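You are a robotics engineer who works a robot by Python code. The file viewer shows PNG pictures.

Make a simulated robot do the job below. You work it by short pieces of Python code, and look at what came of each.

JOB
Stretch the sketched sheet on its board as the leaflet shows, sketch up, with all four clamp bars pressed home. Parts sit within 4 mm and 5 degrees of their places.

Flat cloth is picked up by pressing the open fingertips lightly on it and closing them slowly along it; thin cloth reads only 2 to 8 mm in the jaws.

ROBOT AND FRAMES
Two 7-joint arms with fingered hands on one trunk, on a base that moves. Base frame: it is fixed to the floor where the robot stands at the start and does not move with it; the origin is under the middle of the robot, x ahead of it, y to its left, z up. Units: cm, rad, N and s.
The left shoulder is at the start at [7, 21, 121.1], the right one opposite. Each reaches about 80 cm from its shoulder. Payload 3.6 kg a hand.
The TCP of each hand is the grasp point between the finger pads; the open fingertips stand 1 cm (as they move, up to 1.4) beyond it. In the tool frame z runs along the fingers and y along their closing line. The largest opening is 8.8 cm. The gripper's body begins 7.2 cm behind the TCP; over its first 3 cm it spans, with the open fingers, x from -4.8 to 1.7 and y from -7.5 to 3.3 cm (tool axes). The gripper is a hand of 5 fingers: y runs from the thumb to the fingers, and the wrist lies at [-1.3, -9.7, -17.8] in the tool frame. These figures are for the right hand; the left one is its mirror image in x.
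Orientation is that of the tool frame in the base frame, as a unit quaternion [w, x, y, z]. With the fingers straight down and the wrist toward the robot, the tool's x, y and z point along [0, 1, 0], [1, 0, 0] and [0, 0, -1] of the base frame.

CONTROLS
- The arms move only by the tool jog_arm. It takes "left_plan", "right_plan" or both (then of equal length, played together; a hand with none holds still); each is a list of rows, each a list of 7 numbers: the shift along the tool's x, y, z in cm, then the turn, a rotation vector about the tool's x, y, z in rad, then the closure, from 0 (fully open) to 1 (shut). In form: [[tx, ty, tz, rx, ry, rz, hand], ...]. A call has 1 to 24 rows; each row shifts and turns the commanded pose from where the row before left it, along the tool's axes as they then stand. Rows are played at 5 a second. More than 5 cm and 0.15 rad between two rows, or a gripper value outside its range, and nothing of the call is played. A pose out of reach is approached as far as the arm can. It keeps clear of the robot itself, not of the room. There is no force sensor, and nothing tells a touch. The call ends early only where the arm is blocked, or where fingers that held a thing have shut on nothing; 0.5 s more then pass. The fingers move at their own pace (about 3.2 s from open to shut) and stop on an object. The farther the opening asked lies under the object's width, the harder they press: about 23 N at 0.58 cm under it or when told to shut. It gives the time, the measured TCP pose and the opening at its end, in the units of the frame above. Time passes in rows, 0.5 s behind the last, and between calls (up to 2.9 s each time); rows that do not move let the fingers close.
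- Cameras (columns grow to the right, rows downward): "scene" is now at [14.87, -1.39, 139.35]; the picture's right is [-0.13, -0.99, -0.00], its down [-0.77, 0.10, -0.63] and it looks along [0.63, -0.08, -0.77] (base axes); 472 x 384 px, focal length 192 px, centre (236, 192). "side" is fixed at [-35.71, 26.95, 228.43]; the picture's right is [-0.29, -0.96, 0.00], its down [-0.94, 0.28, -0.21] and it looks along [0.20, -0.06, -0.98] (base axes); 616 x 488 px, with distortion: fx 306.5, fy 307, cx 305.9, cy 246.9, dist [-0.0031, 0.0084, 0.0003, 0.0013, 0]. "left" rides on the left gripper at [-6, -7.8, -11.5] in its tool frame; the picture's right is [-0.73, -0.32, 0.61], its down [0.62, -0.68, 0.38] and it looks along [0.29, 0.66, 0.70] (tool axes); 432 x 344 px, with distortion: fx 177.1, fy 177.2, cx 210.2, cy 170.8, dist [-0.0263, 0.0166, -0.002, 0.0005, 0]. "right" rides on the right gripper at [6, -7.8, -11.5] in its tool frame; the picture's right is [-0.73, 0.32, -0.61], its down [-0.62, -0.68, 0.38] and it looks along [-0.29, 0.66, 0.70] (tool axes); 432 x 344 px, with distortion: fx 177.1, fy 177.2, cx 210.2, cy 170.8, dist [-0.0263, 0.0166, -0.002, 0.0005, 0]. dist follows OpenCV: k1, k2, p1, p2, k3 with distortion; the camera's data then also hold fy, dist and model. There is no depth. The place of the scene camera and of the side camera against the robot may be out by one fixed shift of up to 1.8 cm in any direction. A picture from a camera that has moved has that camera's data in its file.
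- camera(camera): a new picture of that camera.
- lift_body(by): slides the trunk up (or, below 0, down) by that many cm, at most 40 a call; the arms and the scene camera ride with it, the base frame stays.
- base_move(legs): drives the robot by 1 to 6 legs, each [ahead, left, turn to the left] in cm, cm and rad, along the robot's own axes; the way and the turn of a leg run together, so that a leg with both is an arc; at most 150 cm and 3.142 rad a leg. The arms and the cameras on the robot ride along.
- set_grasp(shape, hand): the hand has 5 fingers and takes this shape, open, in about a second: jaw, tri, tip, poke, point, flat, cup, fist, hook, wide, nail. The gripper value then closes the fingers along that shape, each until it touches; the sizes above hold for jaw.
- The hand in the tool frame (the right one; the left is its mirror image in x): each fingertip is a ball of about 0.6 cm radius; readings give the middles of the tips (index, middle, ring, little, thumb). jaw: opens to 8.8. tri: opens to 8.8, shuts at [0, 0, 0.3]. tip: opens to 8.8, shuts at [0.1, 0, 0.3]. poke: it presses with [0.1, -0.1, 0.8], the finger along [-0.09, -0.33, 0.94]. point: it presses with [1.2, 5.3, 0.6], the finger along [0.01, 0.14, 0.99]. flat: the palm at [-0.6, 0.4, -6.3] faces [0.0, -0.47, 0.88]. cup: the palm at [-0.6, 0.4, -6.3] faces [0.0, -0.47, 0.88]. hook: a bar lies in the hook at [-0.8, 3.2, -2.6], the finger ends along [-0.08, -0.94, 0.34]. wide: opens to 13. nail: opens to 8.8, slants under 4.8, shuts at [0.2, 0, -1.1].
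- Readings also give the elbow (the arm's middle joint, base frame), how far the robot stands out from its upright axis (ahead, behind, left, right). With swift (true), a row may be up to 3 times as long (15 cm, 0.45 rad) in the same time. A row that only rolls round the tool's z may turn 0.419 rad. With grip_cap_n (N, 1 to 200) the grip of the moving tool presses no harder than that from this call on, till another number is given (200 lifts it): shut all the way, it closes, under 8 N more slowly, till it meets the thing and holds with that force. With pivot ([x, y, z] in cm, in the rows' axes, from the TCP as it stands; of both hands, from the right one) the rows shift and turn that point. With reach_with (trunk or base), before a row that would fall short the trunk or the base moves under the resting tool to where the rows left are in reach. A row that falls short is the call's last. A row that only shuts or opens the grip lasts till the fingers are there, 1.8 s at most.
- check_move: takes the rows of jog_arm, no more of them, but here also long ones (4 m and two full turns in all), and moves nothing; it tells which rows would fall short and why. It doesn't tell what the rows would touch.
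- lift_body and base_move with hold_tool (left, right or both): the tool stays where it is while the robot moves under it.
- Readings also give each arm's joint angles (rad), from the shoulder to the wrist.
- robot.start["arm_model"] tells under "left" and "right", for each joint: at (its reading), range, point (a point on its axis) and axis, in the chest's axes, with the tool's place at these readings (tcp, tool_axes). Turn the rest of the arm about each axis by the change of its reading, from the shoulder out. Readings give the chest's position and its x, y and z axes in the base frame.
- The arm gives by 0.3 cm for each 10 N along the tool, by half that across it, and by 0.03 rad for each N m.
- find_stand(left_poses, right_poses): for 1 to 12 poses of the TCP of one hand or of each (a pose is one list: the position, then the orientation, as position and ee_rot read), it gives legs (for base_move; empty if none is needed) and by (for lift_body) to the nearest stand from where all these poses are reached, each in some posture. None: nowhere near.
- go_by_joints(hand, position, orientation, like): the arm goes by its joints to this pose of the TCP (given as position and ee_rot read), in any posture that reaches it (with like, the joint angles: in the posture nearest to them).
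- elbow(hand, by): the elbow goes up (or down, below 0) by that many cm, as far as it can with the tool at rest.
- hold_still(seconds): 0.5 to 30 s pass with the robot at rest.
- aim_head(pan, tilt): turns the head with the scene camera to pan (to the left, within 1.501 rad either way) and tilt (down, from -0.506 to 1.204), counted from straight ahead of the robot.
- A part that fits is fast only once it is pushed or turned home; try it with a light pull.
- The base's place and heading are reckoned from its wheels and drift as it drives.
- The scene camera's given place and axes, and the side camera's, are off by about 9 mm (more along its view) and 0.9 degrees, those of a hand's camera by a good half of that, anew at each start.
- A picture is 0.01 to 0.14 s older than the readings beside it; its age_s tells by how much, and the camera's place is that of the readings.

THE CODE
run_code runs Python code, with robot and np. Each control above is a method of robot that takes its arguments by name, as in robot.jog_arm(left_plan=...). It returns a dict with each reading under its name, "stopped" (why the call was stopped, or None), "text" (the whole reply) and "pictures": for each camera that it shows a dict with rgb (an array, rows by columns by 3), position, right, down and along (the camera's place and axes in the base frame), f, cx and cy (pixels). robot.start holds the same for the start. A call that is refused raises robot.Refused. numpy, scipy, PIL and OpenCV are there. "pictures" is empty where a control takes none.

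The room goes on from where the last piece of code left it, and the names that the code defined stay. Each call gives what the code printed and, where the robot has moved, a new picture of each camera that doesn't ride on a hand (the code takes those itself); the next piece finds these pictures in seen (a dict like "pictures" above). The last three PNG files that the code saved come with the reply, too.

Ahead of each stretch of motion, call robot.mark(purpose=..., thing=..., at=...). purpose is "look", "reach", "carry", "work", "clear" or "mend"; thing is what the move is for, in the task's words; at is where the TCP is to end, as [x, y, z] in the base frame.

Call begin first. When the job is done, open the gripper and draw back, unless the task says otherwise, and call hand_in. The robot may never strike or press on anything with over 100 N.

Request:
begin()

```text
The code runs in /workdir/runs/start0.
time_s: 0.0
left_position: [47.32, 2.49, 102.51]
left_ee_rot: [-0.001, 0.707, 0.708, 0.001]
left_gripper_width: 8.76
left_shape: jaw
left_fingertips: [[-0.46, 4.83, 0.25], [0.92, 4.96, 0.3], [2.32, 5.08, 0.0], [3.59, 4.81, -1.58], [-0.02, -4.96, 0.17]]
left_joint angles: [1.782, 0.476, -1.81, 2.1, 1.009, -1.414, 1.719]
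left_elbow: [35.01, 32.65, 126.48]
right_position: [44.66, -36.58, 113.42]
right_ee_rot: [-0.001, 0.707, 0.707, 0.0]
right_gripper_width: 8.76
right_shape: jaw
right_fingertips: [[0.5, 4.9, 0.21], [-0.95, 4.99, 0.31], [-2.29, 5.02, -0.03], [-3.6, 4.77, -1.6], [-0.01, -5.02, 0.15]]
right_joint angles: [0.738, 1.491, -0.34, 2.138, -1.775, 1.405, -2.539]
right_elbow: [11.29, -51.58, 120.6]
trunk travel left (down, up): [-74.7, 19.3]
robot x, y, heading: [-0.05, 0.22, 0.002]
stands out: [53.7, 26.7, 38.8, 58.5]
chest position: [0.32, -0.12, 121.15]
chest axes: [[1.0, 0.0, -0.0024], [0.0, 1.0, 0.0012], [0.0024, -0.0012, 1.0]]
head pan, tilt: [-0.127, 0.881]
at 0 s; pictures: scene, side
```

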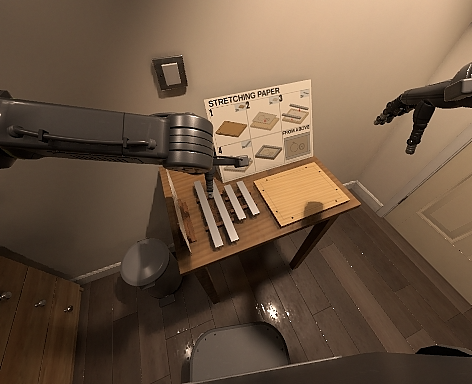

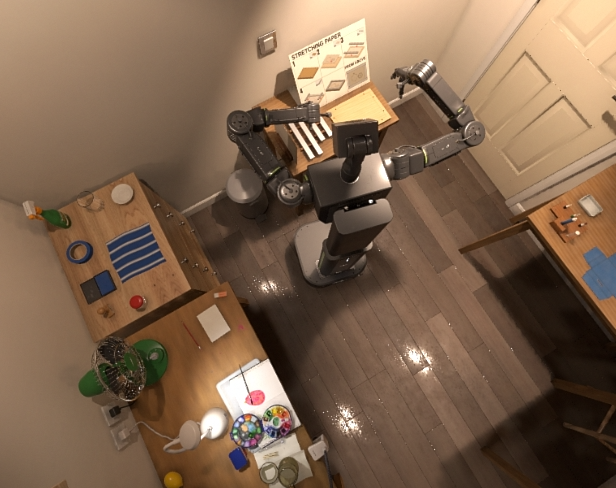

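```python
import cv2, numpy as np
from PIL import Image
print(robot.start.keys())
print(robot.start['arm_model'])
def save(img,name,crop=None,s=3):
    if crop: img=img[crop[1]:crop[3],crop[0]:crop[2]]
    im=cv2.resize(img,None,fx=s,fy=s,interpolation=cv2.INTER_CUBIC)
    Image.fromarray(im).save(name)
P={}
for c in ['scene','left','right','side']:
    r=robot.camera(camera=c); P[c]=r['pictures'][c]
    print(c,{k:v for k,v in P[c].items() if k!='rgb'})
save(P['scene']['rgb'],'a.png',(140,60,380,290),5)
save(P['left']['rgb'],'b.png')
save(P['right']['rgb'],'c.png')
```

```text
dict_keys(['stopped', 'text', 'time_s', 'left_position', 'left_ee_rot', 'left_gripper_width', 'left_shape', 'left_fingertips', 'left_joint angles', 'left_elbow', 'right_position', 'right_ee_rot', 'right_gripper_width', 'right_shape', 'right_fingertips', 'right_joint angles', 'right_elbow', 'trunk travel left (down, up)', 'robot x, y, heading', 'stands out', 'chest position', 'chest axes', 'head pan, tilt', 'pictures', 'arm_model'])
{'left': {'at': [1.78268, 0.47613, -1.80956, 2.1005, 1.00845, -1.41302, 1.71863], 'range': [[-1.15192, 2.96706], [-0.40143, 2.56563], [-2.56563, 2.56563], [0.03491, 2.51327], [-2.86234, 2.86234], [-1.41372, 1.41372], [-3.00197, 3.00197]], 'point': [[6.71, 14.38, 0.01], [6.71, 21.17, 0.01], [14.7, 25.39, 1.74], [34.77, 32.72, 5.39], [37.48, 23.5, 3.69], [37.08, 4.15, -0.51], [40.41, 4.15, -4.89]], 'axis': [[0.0, -1.0, 0.0012], [-0.2127, 0.0012, 0.9771], [-0.8685, -0.4585, -0.1885], [0.1007, 0.209, -0.9727], [0.0199, 0.9771, 0.212], [-0.7879, 0.1459, -0.5983], [-0.6048, 0.0002, 0.7964]], 'slides': [False, False, False, False, False, False, False], 'tcp': [46.84, 2.88, -18.25], 'tool_axes': [[-0.0011, 1.0, -0.0011], [1.0, 0.0011, 0.0037], [0.0037, -0.0011, -1.0]]}, 'right':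 {'at': [0.73758, 1.48999, -0.34051, 2.1389, -1.77483, 1.40551, -2.5391], 'range': [[-1.15192, 2.96706], [-0.40143, 2.56563], [-2.56563, 2.56563], [0.03491, 2.51327], [-2.86234, 2.86234], [-1.41372, 1.41372], [-3.00197, 3.00197]], 'point': [[6.71, -14.09, 0.05], [6.71, -20.89, 0.06], [7.21, -30.06, -0.48], [11.06, -51.39, -0.6], [19.59, -48.58, 3.22], [34.38, -37.5, 10.34], [37.71, -37.5, 5.96]], 'axis': [[0.0, -1.0, 0.0012], [-0.7385, -0.0008, -0.6743], [0.0544, -0.9968, -0.0585], [-0.3868, -0.075, 0.9191], [0.7467, 0.5594, 0.3599], [-0.4515, 0.8236, -0.3433], [0.6047, -0.0005, -0.7964]], 'slides': [False, False, False, False, False, False, False], 'tcp': [44.13, -36.25, -7.4], 'tool_axes': [[-0.0002, 1.0, -0.0008], [1.0, 0.0002, 0.0036], [0.0036, -0.0008, -1.0]]}}
scene {'position': array([ 14.87,  -1.39, 139.35]), 'right': array([-1.274e-01, -9.918e-01, -9.000e-04]), 'down': array([-0.7664,  0.099 , -0.6347]), 'along': array([ 0.6297, -0.0802, -0.7727]), 'f': 191.7, 'cx': 236.0, 'cy': 192.0, 'age_s': 0.037}
left {'position': array([ 39.63,  -3.4 , 114.12]), 'right': array([-0.3213, -0.7259, -0.6082]), 'down': array([-0.6825,  0.6228, -0.3827]), 'along': array([ 0.6565,  0.2921, -0.6954]), 'f': 177.1, 'cx': 210.2, 'cy': 170.8, 'fy': 177.2, 'dist': array([-0.0263,  0.0166, -0.002 ,  0.0005,  0.    ]), 'model': 'radial', 'age_s': 0.038}
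right {'position': array([ 36.93, -30.48, 124.87]), 'right': array([ 0.3238, -0.7275,  0.605 ]), 'down': array([-0.6822, -0.6225, -0.3835]), 'along': array([ 0.6555, -0.2886, -0.6978]), 'f': 177.1, 'cx': 210.2, 'cy': 170.8, 'fy': 177.2, 'dist': array([-0.0263,  0.0166, -0.002 ,  0.0005,  0.    ]), 'model': 'radial', 'age_s': 0.022}
side {'position': array([-35.71,  26.95, 228.43]), 'right': array([-0.2855, -0.9584,  0.    ]), 'down': array([-0.9379,  0.2794, -0.2057]), 'along': array([ 0.1972, -0.0587, -0.9786]), 'f': 306.5, 'cx': 305.9, 'cy': 246.9, 'fy': 307.0, 'dist': array([-0.0031,  0.0084,  0.0003,  0.0013,  0.    ]), 'model': 'radial', 'age_s': 0.056}
at 0 s; pictures: a.png, b.png, c.png
```

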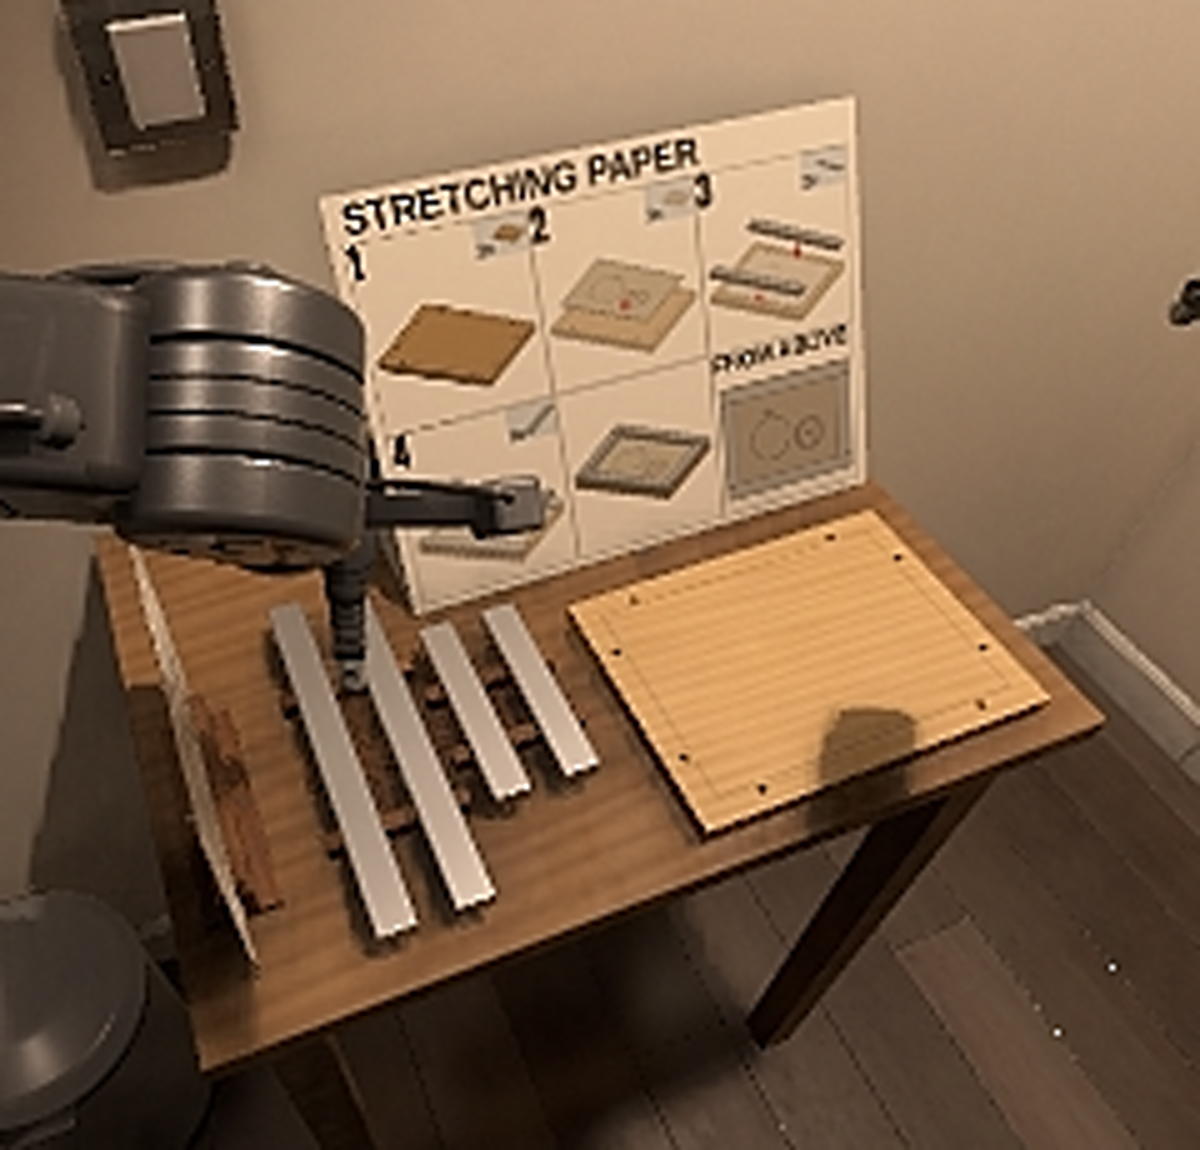

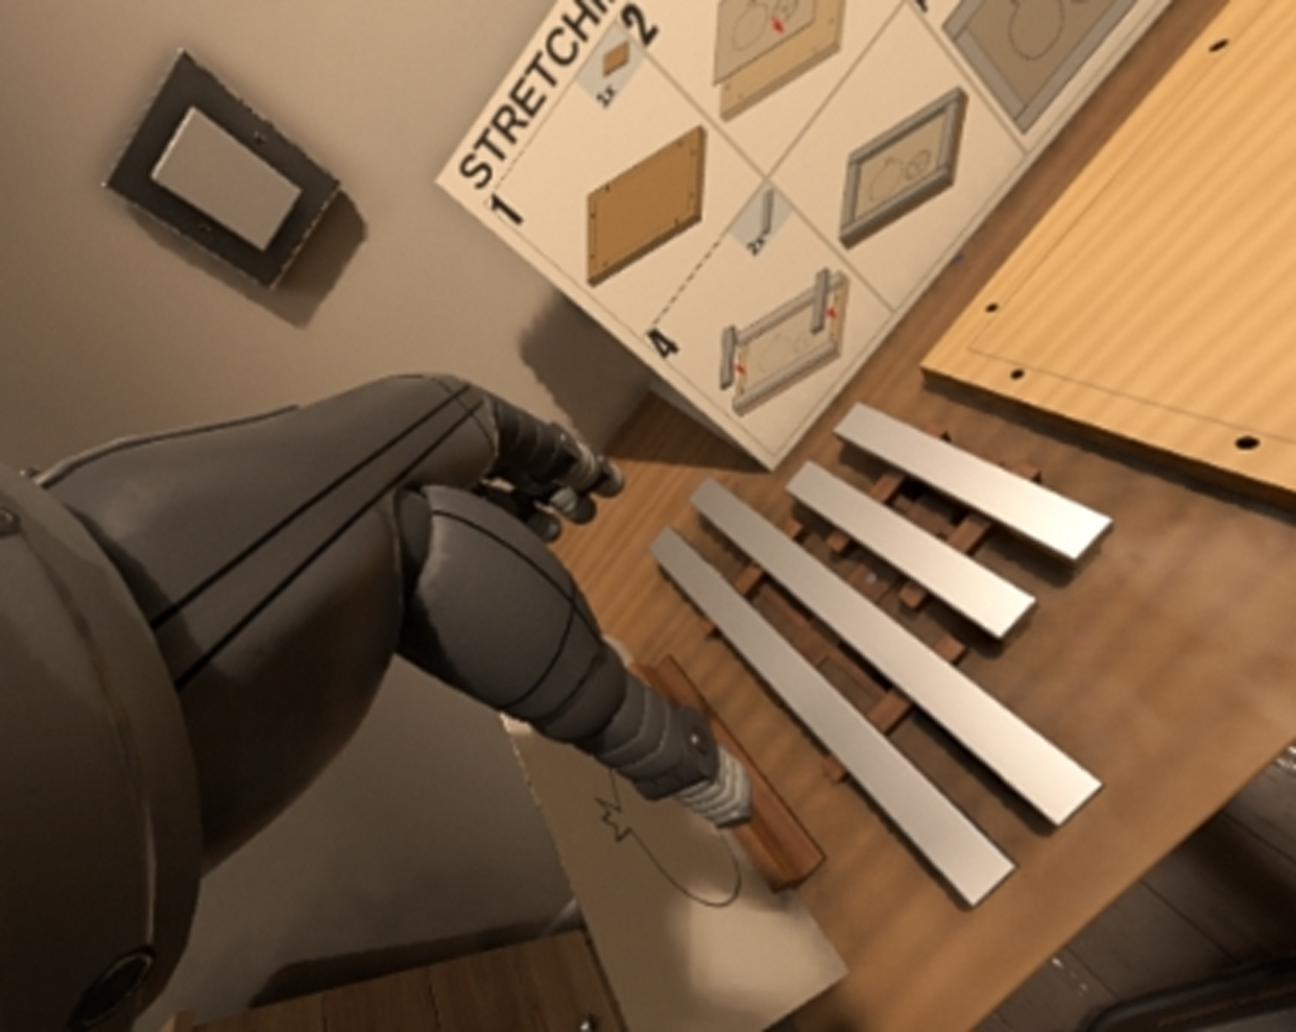

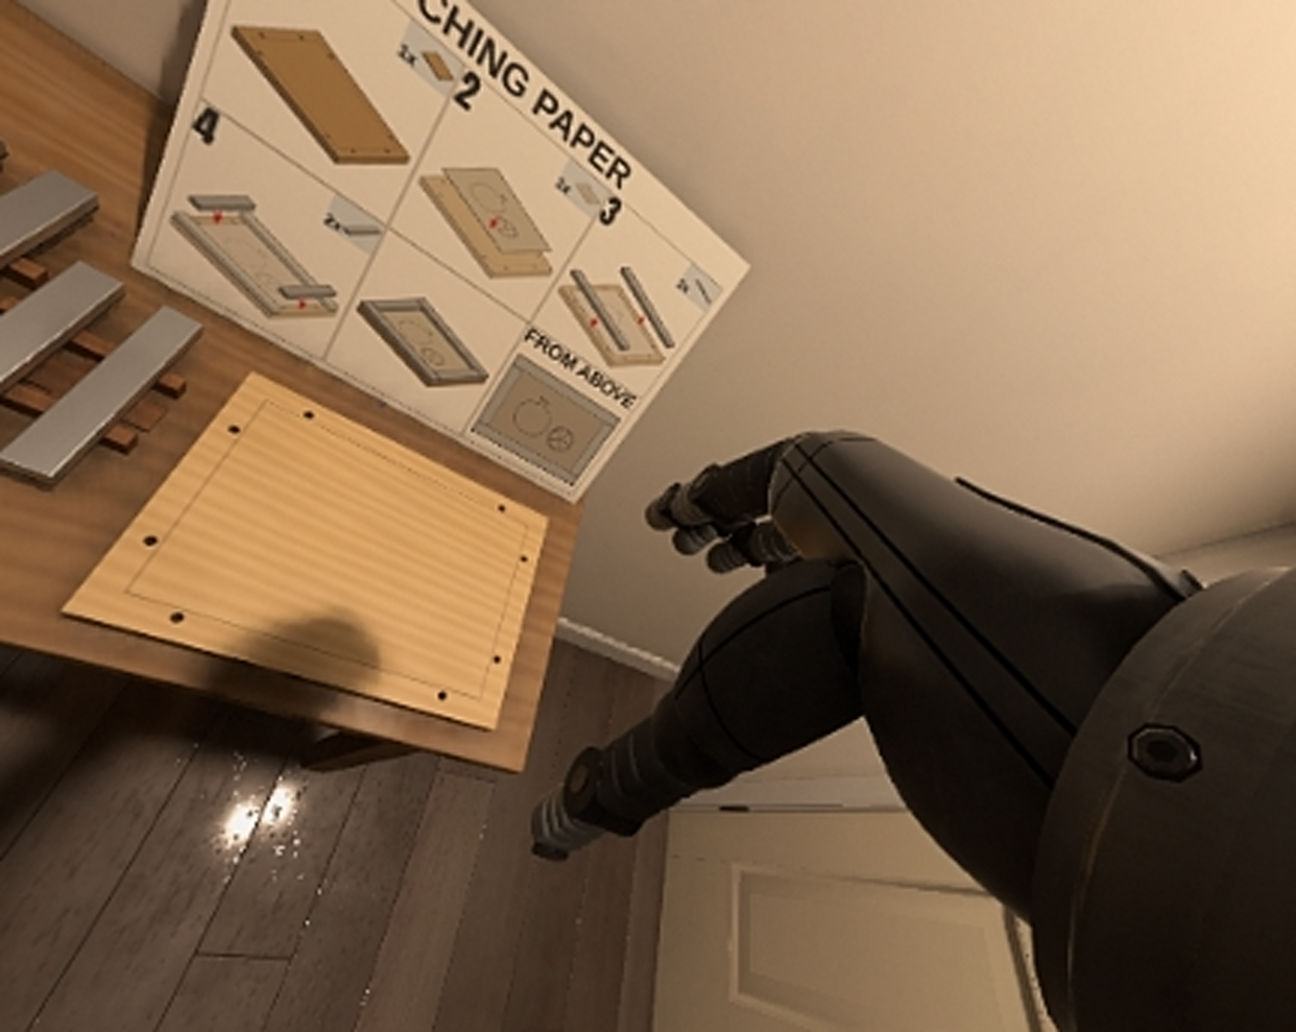

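```python
from scipy.spatial.transform import Rotation as Rot
from scipy.optimize import least_squares
def K_of(p):
    return np.array([[p['f'],0,p['cx']],[0,p.get('fy',p['f']),p['cy']],[0,0,1.]]), np.array(p.get('dist',np.zeros(5)),float)
def Rc(p):
    M=np.array([p['right'],p['down'],p['along']]).T
    u,s,vt=np.linalg.svd(M); return u@vt
def ray(p,uv):
    K,d=K_of(p)
    n=cv2.undistortPoints(np.array(uv,float).reshape(-1,1,2),K,d).reshape(2)
    v=Rc(p)@np.array([n[0],n[1],1.]); return np.array(p['position'],float),v/np.linalg.norm(v)
def proj(p,X):
    K,d=K_of(p); X=np.array(X,float).reshape(-1,3)
    Xc=(X-np.array(p['position']))@Rc(p)
    x=Xc[:,0]/Xc[:,2];y=Xc[:,1]/Xc[:,2];r2=x*x+y*y
    k=1+d[0]*r2+d[1]*r2**2+d[4]*r2**3
    xd=x*k+2*d[2]*x*y+d[3]*(r2+2*x*x); yd=y*k+d[2]*(r2+2*y*y)+2*d[3]*x*y
    return np.c_[K[0,0]*xd+K[0,2],K[1,1]*yd+K[1,2]]
def tri(obs):
    A=np.zeros((3,3));b=np.zeros(3);rs=[]
    for p,uv in obs:
        o,v=ray(p,uv);M=np.eye(3)-np.outer(v,v);A+=M;b+=M@o;rs.append((o,M))
    X=np.linalg.solve(A,b)
    return X,[round(float(np.linalg.norm(M@(X-o))),2) for o,M in rs]
def onz(p,uv,z):
    o,v=ray(p,uv);return o+v*(z-o[2])/v[2]
np.set_printoptions(precision=2,suppress=True,linewidth=150)
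def grid(img,name,crop,s,step=10):
    x0,y0,x1,y1=crop
    im=cv2.resize(np.ascontiguousarray(img[y0:y1,x0:x1]),None,fx=s,fy=s,interpolation=cv2.INTER_CUBIC)
    for x in range((x0//step+1)*step,x1,step):
        X=int((x-x0+.5)*s); cv2.line(im,(X,0),(X,8),(0,255,255),1); cv2.putText(im,str(x),(X-12,20),0,.4,(0,255,255),1)
    for y in range((y0//step+1)*step,y1,step):
        Y=int((y-y0+.5)*s); cv2.line(im,(0,Y),(8,Y),(0,255,255),1); cv2.putText(im,str(y),(10,Y+4),0,.4,(0,255,255),1)
    Image.fromarray(im).save(name)
grid(P['right']['rgb'],'a.png',(30,0,260,180),6)
grid(P['left']['rgb'],'b.png',(150,110,400,344),5)
grid(P['side']['rgb'],'c.png',(240,10,410,180),7)
```

```text
at 0 s; pictures: a.png, b.png, c.png
```

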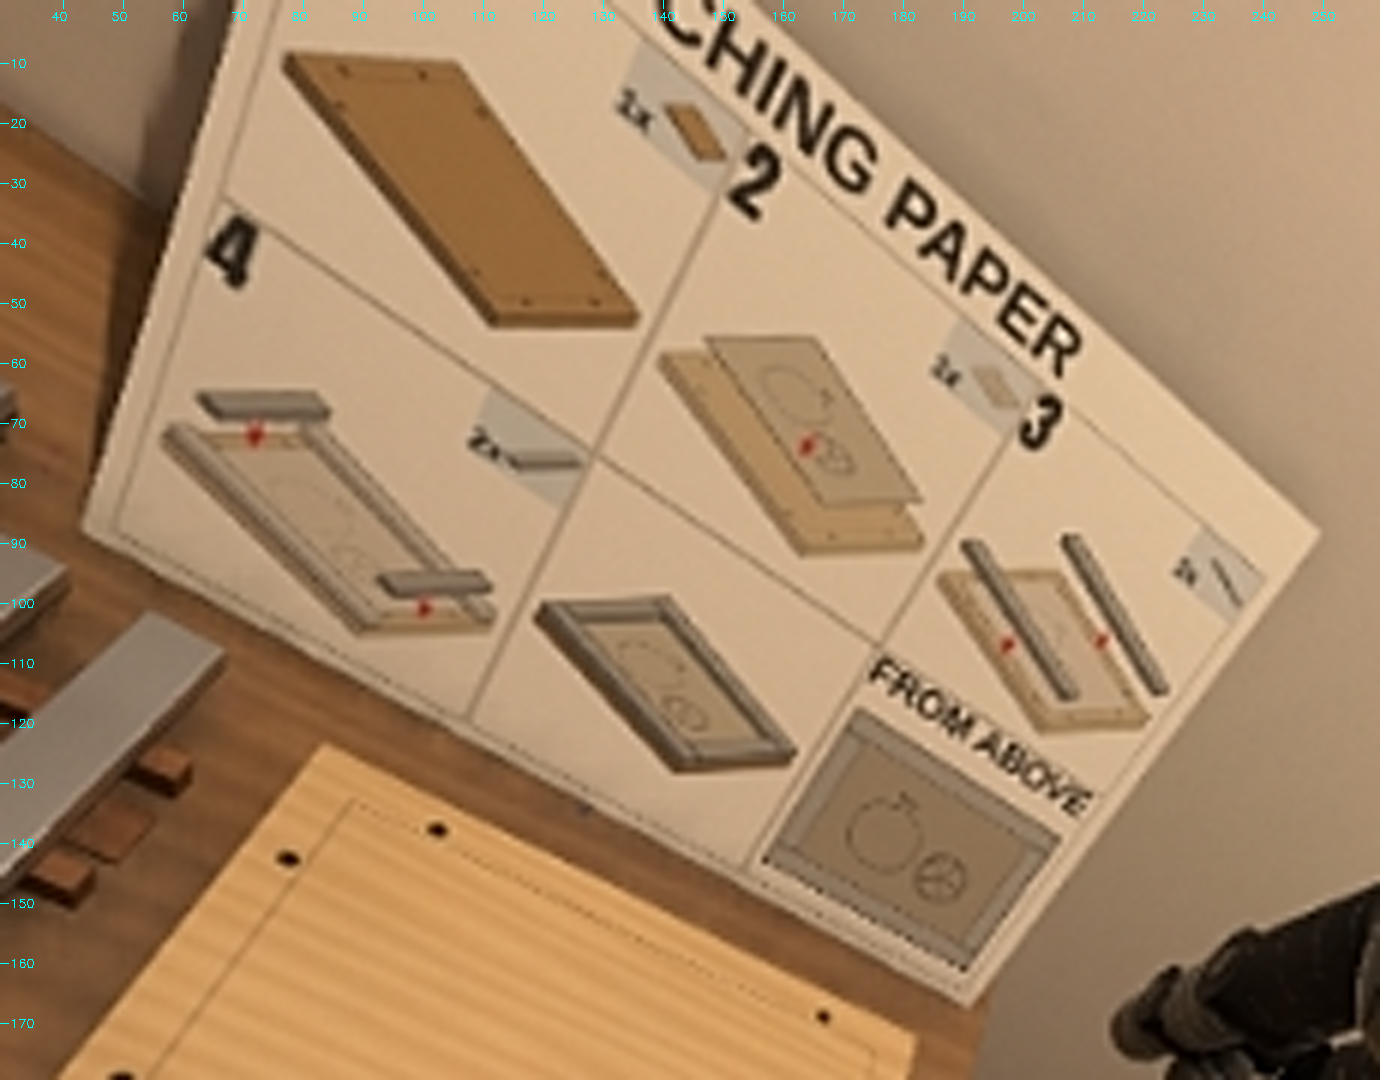

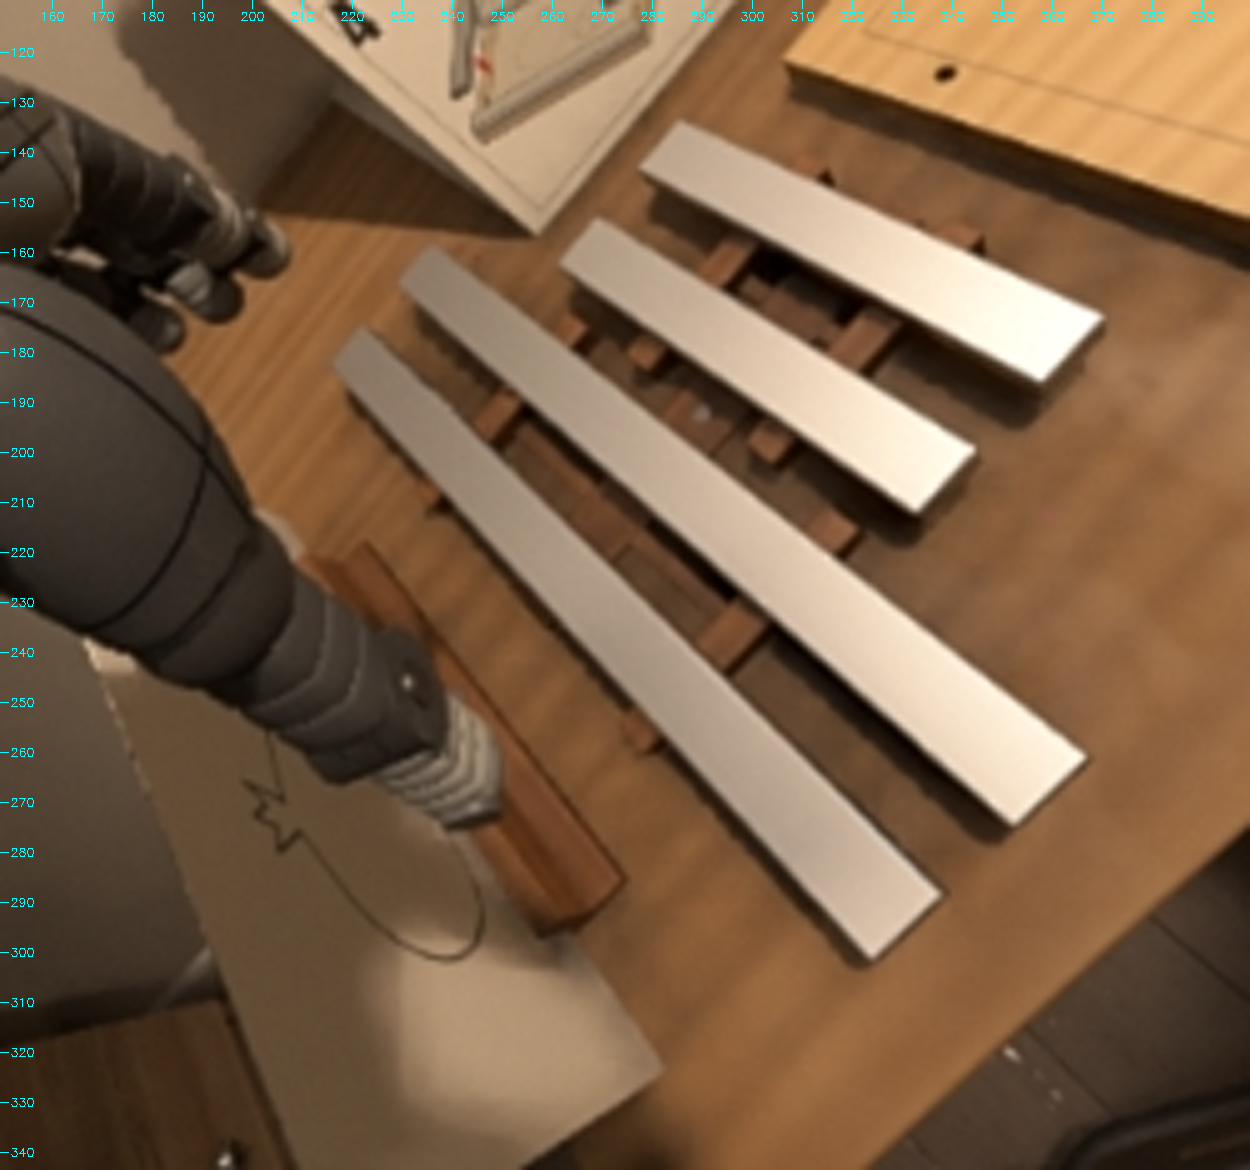

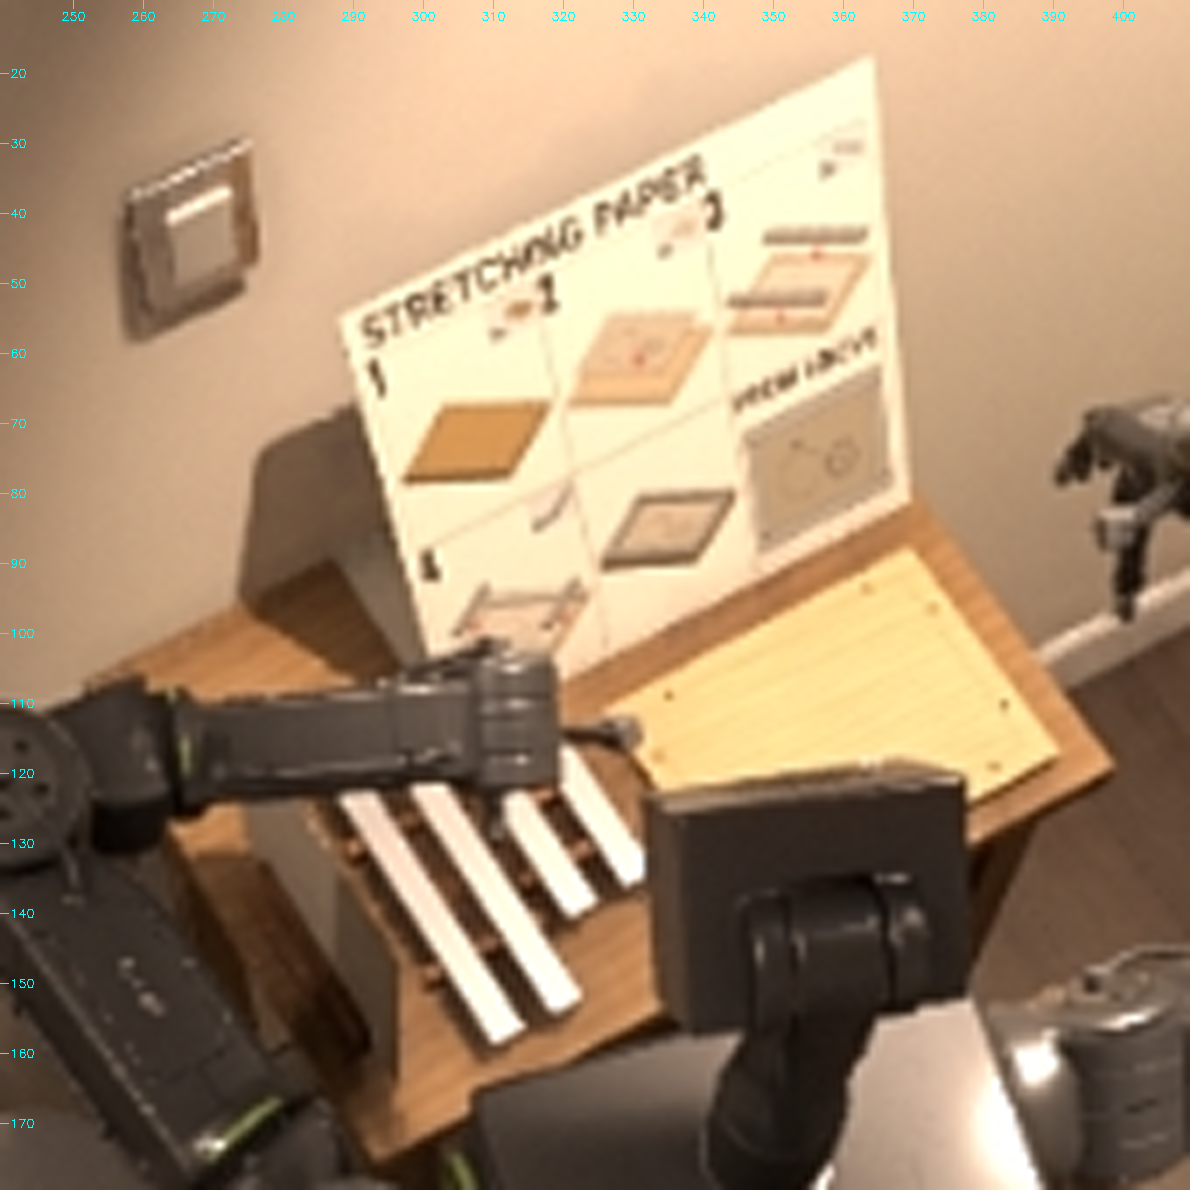

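```python
def blob(p,uv,r=3):
    g=p['rgb'].astype(float)[...,:2].mean(2)
    u,v=uv
    for it in range(3):
        x0,y0=int(round(u)),int(round(v))
        w=g[y0-r:y0+r+1,x0-r:x0+r+1]
        bg=np.percentile(w,70)
        d=np.clip(bg*0.93-w,0,None)
        yy,xx=np.mgrid[y0-r:y0+r+1,x0-r:x0+r+1]
        d=d*(((xx-u)**2+(yy-v)**2)<=(r+.3)**2)
        if d.sum()==0: return np.array(uv,float)
        u,v=(d*xx).sum()/d.sum(),(d*yy).sum()/d.sum()
    return np.array([u,v])
def cv(pt,o=(0,0),s=3): return np.array([o[0]+(pt[0]+.5)/s-.5,o[1]+(pt[1]+.5)/s-.5])
OBS=[] # (cam, picture, name, uv, sigma)
def add(cam,p,d,o,s,hole=False,r=3,sig=None):
    for k,v in d.items():
        uv=cv(v,o,s)
        if hole: uv=blob(p,uv,r)
        OBS.append((cam,p,k,uv,sig or (0.25 if hole else 0.5)))
add('scene',P['scene'],dict(FL=(634,601),FR=(831,538),RF=(898,557),RN=(983,648),NR=(981,705),NL=(762,789),LN=(684,758),LF=(616,652)),(140,60),5,True,2)
add('right',P['right'],dict(FL=(308,414),FR=(501,508),RF=(523,558),RN=(497,659),NR=(442,695),NL=(177,617),LN=(150,540),LF=(234,429)),(0,0),3,True,3)
add('left',P['left'],dict(FL=(992,307),FR=(1218,45),LF=(1017,374),LN=(1246,442)),(0,0),3,True,5)
add('side',P['side'],dict(FL=(669,695),FR=(867,588),RF=(933,608),RN=(1004,705),NR=(995,767),LF=(659,754)),(240,10),7,False)
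add('scene',P['scene'],dict(cFL=(568,607),cFR=(872,509),cNR=(1051,697),cNL=(706,834),lTL=(319,197),lTR=(855,96),lBR=(866,482),lBL=(419,616),tNR=(1106,718),tNL=(203,1071),
   A_nl=(379,938),A_nr=(417,925),B_nl=(457,909),B_nr=(495,896),C_nl=(499,799),C_nr=(531,788),D_nl=(567,776),D_nr=(599,765),A_fl=(270,610),A_fr=(299,603),C_fl=(419,630),C_fr=(447,622),D_fl=(483,611),D_fr=(511,604)),(140,60),5)
add('left',P['left'],dict(cFL=(785,62),lBL=(540,235),A_nl=(870,962),A_nr=(942,893),B_nl=(1012,827),B_nr=(1087,758),C_nl=(918,514),C_nr=(976,450),D_nl=(1041,383),D_nr=(1104,318),A_fl=(331,362),A_fr=(363,326),B_fl=(399,284),B_fr=(433,245),C_fl=(559,261),C_fr=(597,218),D_fl=(639,167),D_fr=(680,120)),(150,110),5)
add('left',P['left'],dict(lTL=(435,181)),(0,0),3)
add('right',P['right'],dict(cFL=(324,743),cFR=(916,1040),lTR=(1321,533),lBR=(970,1007),lBL=(81,529),D_fl=(150,611),D_fr=(225,653),C_fr=(68,570)),(30,0),6)
add('right',P['right'],dict(cNL=(63,609),cNR=(494,728),tNR=(522,771),C_fl=(80,261),D_nr=(51,477)),(0,0),3)
add('side',P['side'],dict(lTL=(337,316),lTR=(873,56),lBR=(911,503),cFR=(905,547),cNR=(1061,755),tNR=(1114,767),tNL=(378,1160),A_nl=(497,1045),A_nr=(524,1031),B_nl=(556,1015),B_nr=(581,1001),C_nl=(574,918),C_nr=(598,905),D_nl=(628,887)),(240,10),7)
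CAMS=['scene','left','right','side']
CAL={c:np.zeros(6) for c in CAMS}
def corr(cam,p,c=None):
    c=CAL[cam] if c is None else c
    R0=Rc(p); R=R0@Rot.from_rotvec(c[3:6]).as_matrix()
    q=dict(p); q['position']=np.array(p['position'])+R0@c[:3]; q['right'],q['down'],q['along']=R.T
    return q
SIG={'scene':[1,1,1.2,.012,.012,.012],'side':[1,1,1.2,.012,.012,.012],'left':[.35,.35,.45,.006,.006,.006],'right':[.35,.35,.45,.006,.006,.006]}
def BA():
    global PT
    names=sorted({o[2] for o in OBS}); names=[n for n in names if sum(o[2]==n for o in OBS)>1]
    X0=np.array([tri([(corr(o[0],o[1]),o[3]) for o in OBS if o[2]==n])[0] for n in names])
    groups={}
    for o in OBS:
        if o[2] in names: groups.setdefault(id(o[1]),[]).append(o)
    def f(x):
        r=[]
        X=x[24:].reshape(-1,3)
        for g in groups.values():
            i=CAMS.index(g[0][0]); q=corr(g[0][0],g[0][1],x[6*i:6*i+6])
            r.append(((proj(q,X[[names.index(o[2]) for o in g]])-np.array([o[3] for o in g]))/np.array([[o[4]] for o in g])).ravel())
        for i,c in enumerate(CAMS): r.append(x[6*i:6*i+6]/SIG[c])
        return np.concatenate(r)
    s=least_squares(f,np.r_[np.concatenate([CAL[c] for c in CAMS]),X0.ravel()],loss='soft_l1',x_scale='jac')
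    for i,c in enumerate(CAMS): CAL[c]=s.x[6*i:6*i+6]; print(c,CAL[c][:3],np.degrees(CAL[c][3:]))
    PT={n:s.x[24+3*i:27+3*i] for i,n in enumerate(names)}
    print('rms',np.sqrt((s.fun**2).mean()),np.abs(s.fun).max())
    return PT
for k,v in BA().items(): print(k,v)
```

```text
scene [-0.83  1.08  1.64] [-1.36 -0.15  0.3 ]
left [0.38 0.11 0.05] [-0.11 -0.06  0.01]
right [ 0.33 -0.24 -0.34] [0.18 0.1  0.28]
side [-0.38 -0.17  0.05] [ 0.02  0.13 -0.44]
rms 0.4008948411495907 1.9772146190436104
A_fl [64.79  9.47 82.73]
A_fr [65.55  7.33 82.36]
A_nl [37.97  3.01 82.62]
A_nr [38.61  0.57 82.22]
B_nl [39.2  -1.86 82.44]
B_nr [39.8  -4.29 82.25]
C_fl [61.32 -1.65 82.6 ]
C_fr [62.08 -3.89 82.25]
C_nl [46.38 -5.33 82.53]
C_nr [47.15 -7.72 82.04]
D_fl [62.55 -6.48 82.56]
D_fr [63.2  -8.84 82.37]
D_nl [ 47.75 -10.24  82.13]
D_nr [ 48.27 -12.53  82.42]
FL [ 62.9  -18.36  81.7 ]
FR [ 67.49 -35.8   81.71]
LF [ 58.02 -15.93  81.72]
LN [ 48.29 -18.49  81.78]
NL [ 45.26 -23.    81.73]
NR [ 49.81 -40.42  81.81]
RF [ 64.27 -40.22  81.94]
RN [ 54.67 -42.81  81.89]
cFL [ 62.93 -13.2   81.56]
cFR [ 69.9  -40.27  81.88]
cNL [ 42.78 -18.48  81.35]
cNR [ 49.75 -45.58  81.82]
lBL [64.84 -1.6  80.29]
lBR [ 75.08 -42.33  80.26]
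lTL [ 80.06   2.22 106.11]
lTR [ 89.73 -38.71 106.35]
tNL [32.48 13.55 80.21]
tNR [ 48.61 -50.23  79.85]
at 0 s; pictures: none, as the robot has not moved
```

```python
H=['FL','FR','RF','RN','NR','NL','LN','LF']
O=np.mean([PT[h] for h in H],0)
d=(PT['FR']-PT['FL'])+(PT['NR']-PT['NL'])+(PT['RF']-PT['LF'])+(PT['RN']-PT['LN']); d[2]=0
U=d/np.linalg.norm(d); Z=np.array([0,0,1.]); V=np.cross(Z,U)
print(O,U,V,np.degrees(np.arctan2(V[1],V[0])))
def T(X): X=np.array(X); return np.array([(X-O)@U,(X-O)@V,X[2]])
def W(u,v,z): return np.array([O[0],O[1],0])+u*U+v*V+z*Z
for k,v in PT.items(): print(k,T(v))
def ortho(q,o,a,b,ra,rb,s):
    A,B=np.meshgrid(np.arange(ra[0],ra[1],1/s),np.arange(rb[1],rb[0],-1/s))
    X=o+A[...,None]*a+B[...,None]*b
    uv=proj(q,X.reshape(-1,3)).reshape(A.shape+(2,)).astype(np.float32)
    bad=((X-q['position'])@q['along'])<0.5
    uv[bad]=-10
    im=cv2.remap(q['rgb'],uv[...,0],uv[...,1],cv2.INTER_CUBIC)
    st=1 if s>=30 else 2
    for x in range(int(np.ceil(ra[0])),int(ra[1])+1,st):
        X_=int((x-ra[0])*s); cv2.line(im,(X_,0),(X_,8),(0,255,255),1); cv2.putText(im,str(x),(X_-10,20),0,.35,(0,255,255),1)
    for y in range(int(np.ceil(rb[0])),int(rb[1])+1,st):
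        Y=int((rb[1]-y)*s); cv2.line(im,(0,Y),(8,Y),(0,255,255),1); cv2.putText(im,str(y),(10,Y+4),0,.35,(0,255,255),1)
    return im
Q={c:corr(c,P[c]) for c in CAMS}
Image.fromarray(ortho(Q['right'],W(0,0,O[2]),U,V,(-16,16),(-13,13),40)).save('a.png')
grid(P['scene']['rgb'],'b.png',(150,160,230,280),10)
nb=tri([(Q['left'],cv((665,1069),(150,110),5)),(Q['side'],cv((396,1105),(240,10),7))]);print(T(nb[0]),nb[1])
nt=tri([(Q['scene'],cv((257,965),(140,60),5)),(Q['left'],cv((665,1069),(150,110),5))]);print(T(nt[0]),nt[1])
Image.fromarray(ortho(Q['left'],W(T(nt[0])[0],0,0),V,Z,(-12,22),(77,102),35)).save('c.png')
```

```text
[ 56.34 -29.38  81.78] [ 0.25 -0.97  0.  ] [ 0.97  0.25 -0.  ] 14.613422793324338
A_fl [-35.46  17.98  82.73]
A_fr [-33.2   18.17  82.36]
A_nl [-35.97  -9.6   82.62]
A_nr [-33.45  -9.6   82.22]
B_nl [-30.95  -9.64  82.44]
B_nr [-28.45  -9.68  82.25]
C_fl [-25.58  11.82  82.6 ]
C_fr [-23.22  11.98  82.25]
C_nl [-25.79  -3.57  82.53]
C_nr [-23.27  -3.43  82.04]
D_fl [-20.6   11.79  82.56]
D_fr [-18.14  11.82  82.37]
D_nl [-20.68  -3.48  82.13]
D_nr [-18.34  -3.56  82.42]
FL [-9.01  9.12 81.7 ]
FR [ 9.03  9.17 81.71]
LF [-12.59   5.02  81.72]
LN [-12.56  -5.04  81.78]
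NL [-8.97 -9.11 81.73]
NR [ 9.04 -9.11 81.81]
RF [12.49  4.94 81.94]
RN [12.57 -5.01 81.89]
cFL [-13.99  10.46  81.56]
cFR [13.96 10.37 81.88]
cNL [-13.97 -10.37  81.35]
cNR [ 14.01 -10.46  81.82]
lBL [-24.74  15.23  80.29]
lBR [17.26 14.87 80.26]
lTL [-24.6   30.93 106.11]
lTR [ 17.46  29.96 106.35]
tNL [-47.56 -12.26  80.21]
tNR [ 18.23 -12.74  79.85]
[-43.91  -8.19  78.75] [0.12, 0.12]
[-42.98  -8.12  81.47] [0.16, 0.16]
at 0 s; pictures: a.png, b.png, c.png
```

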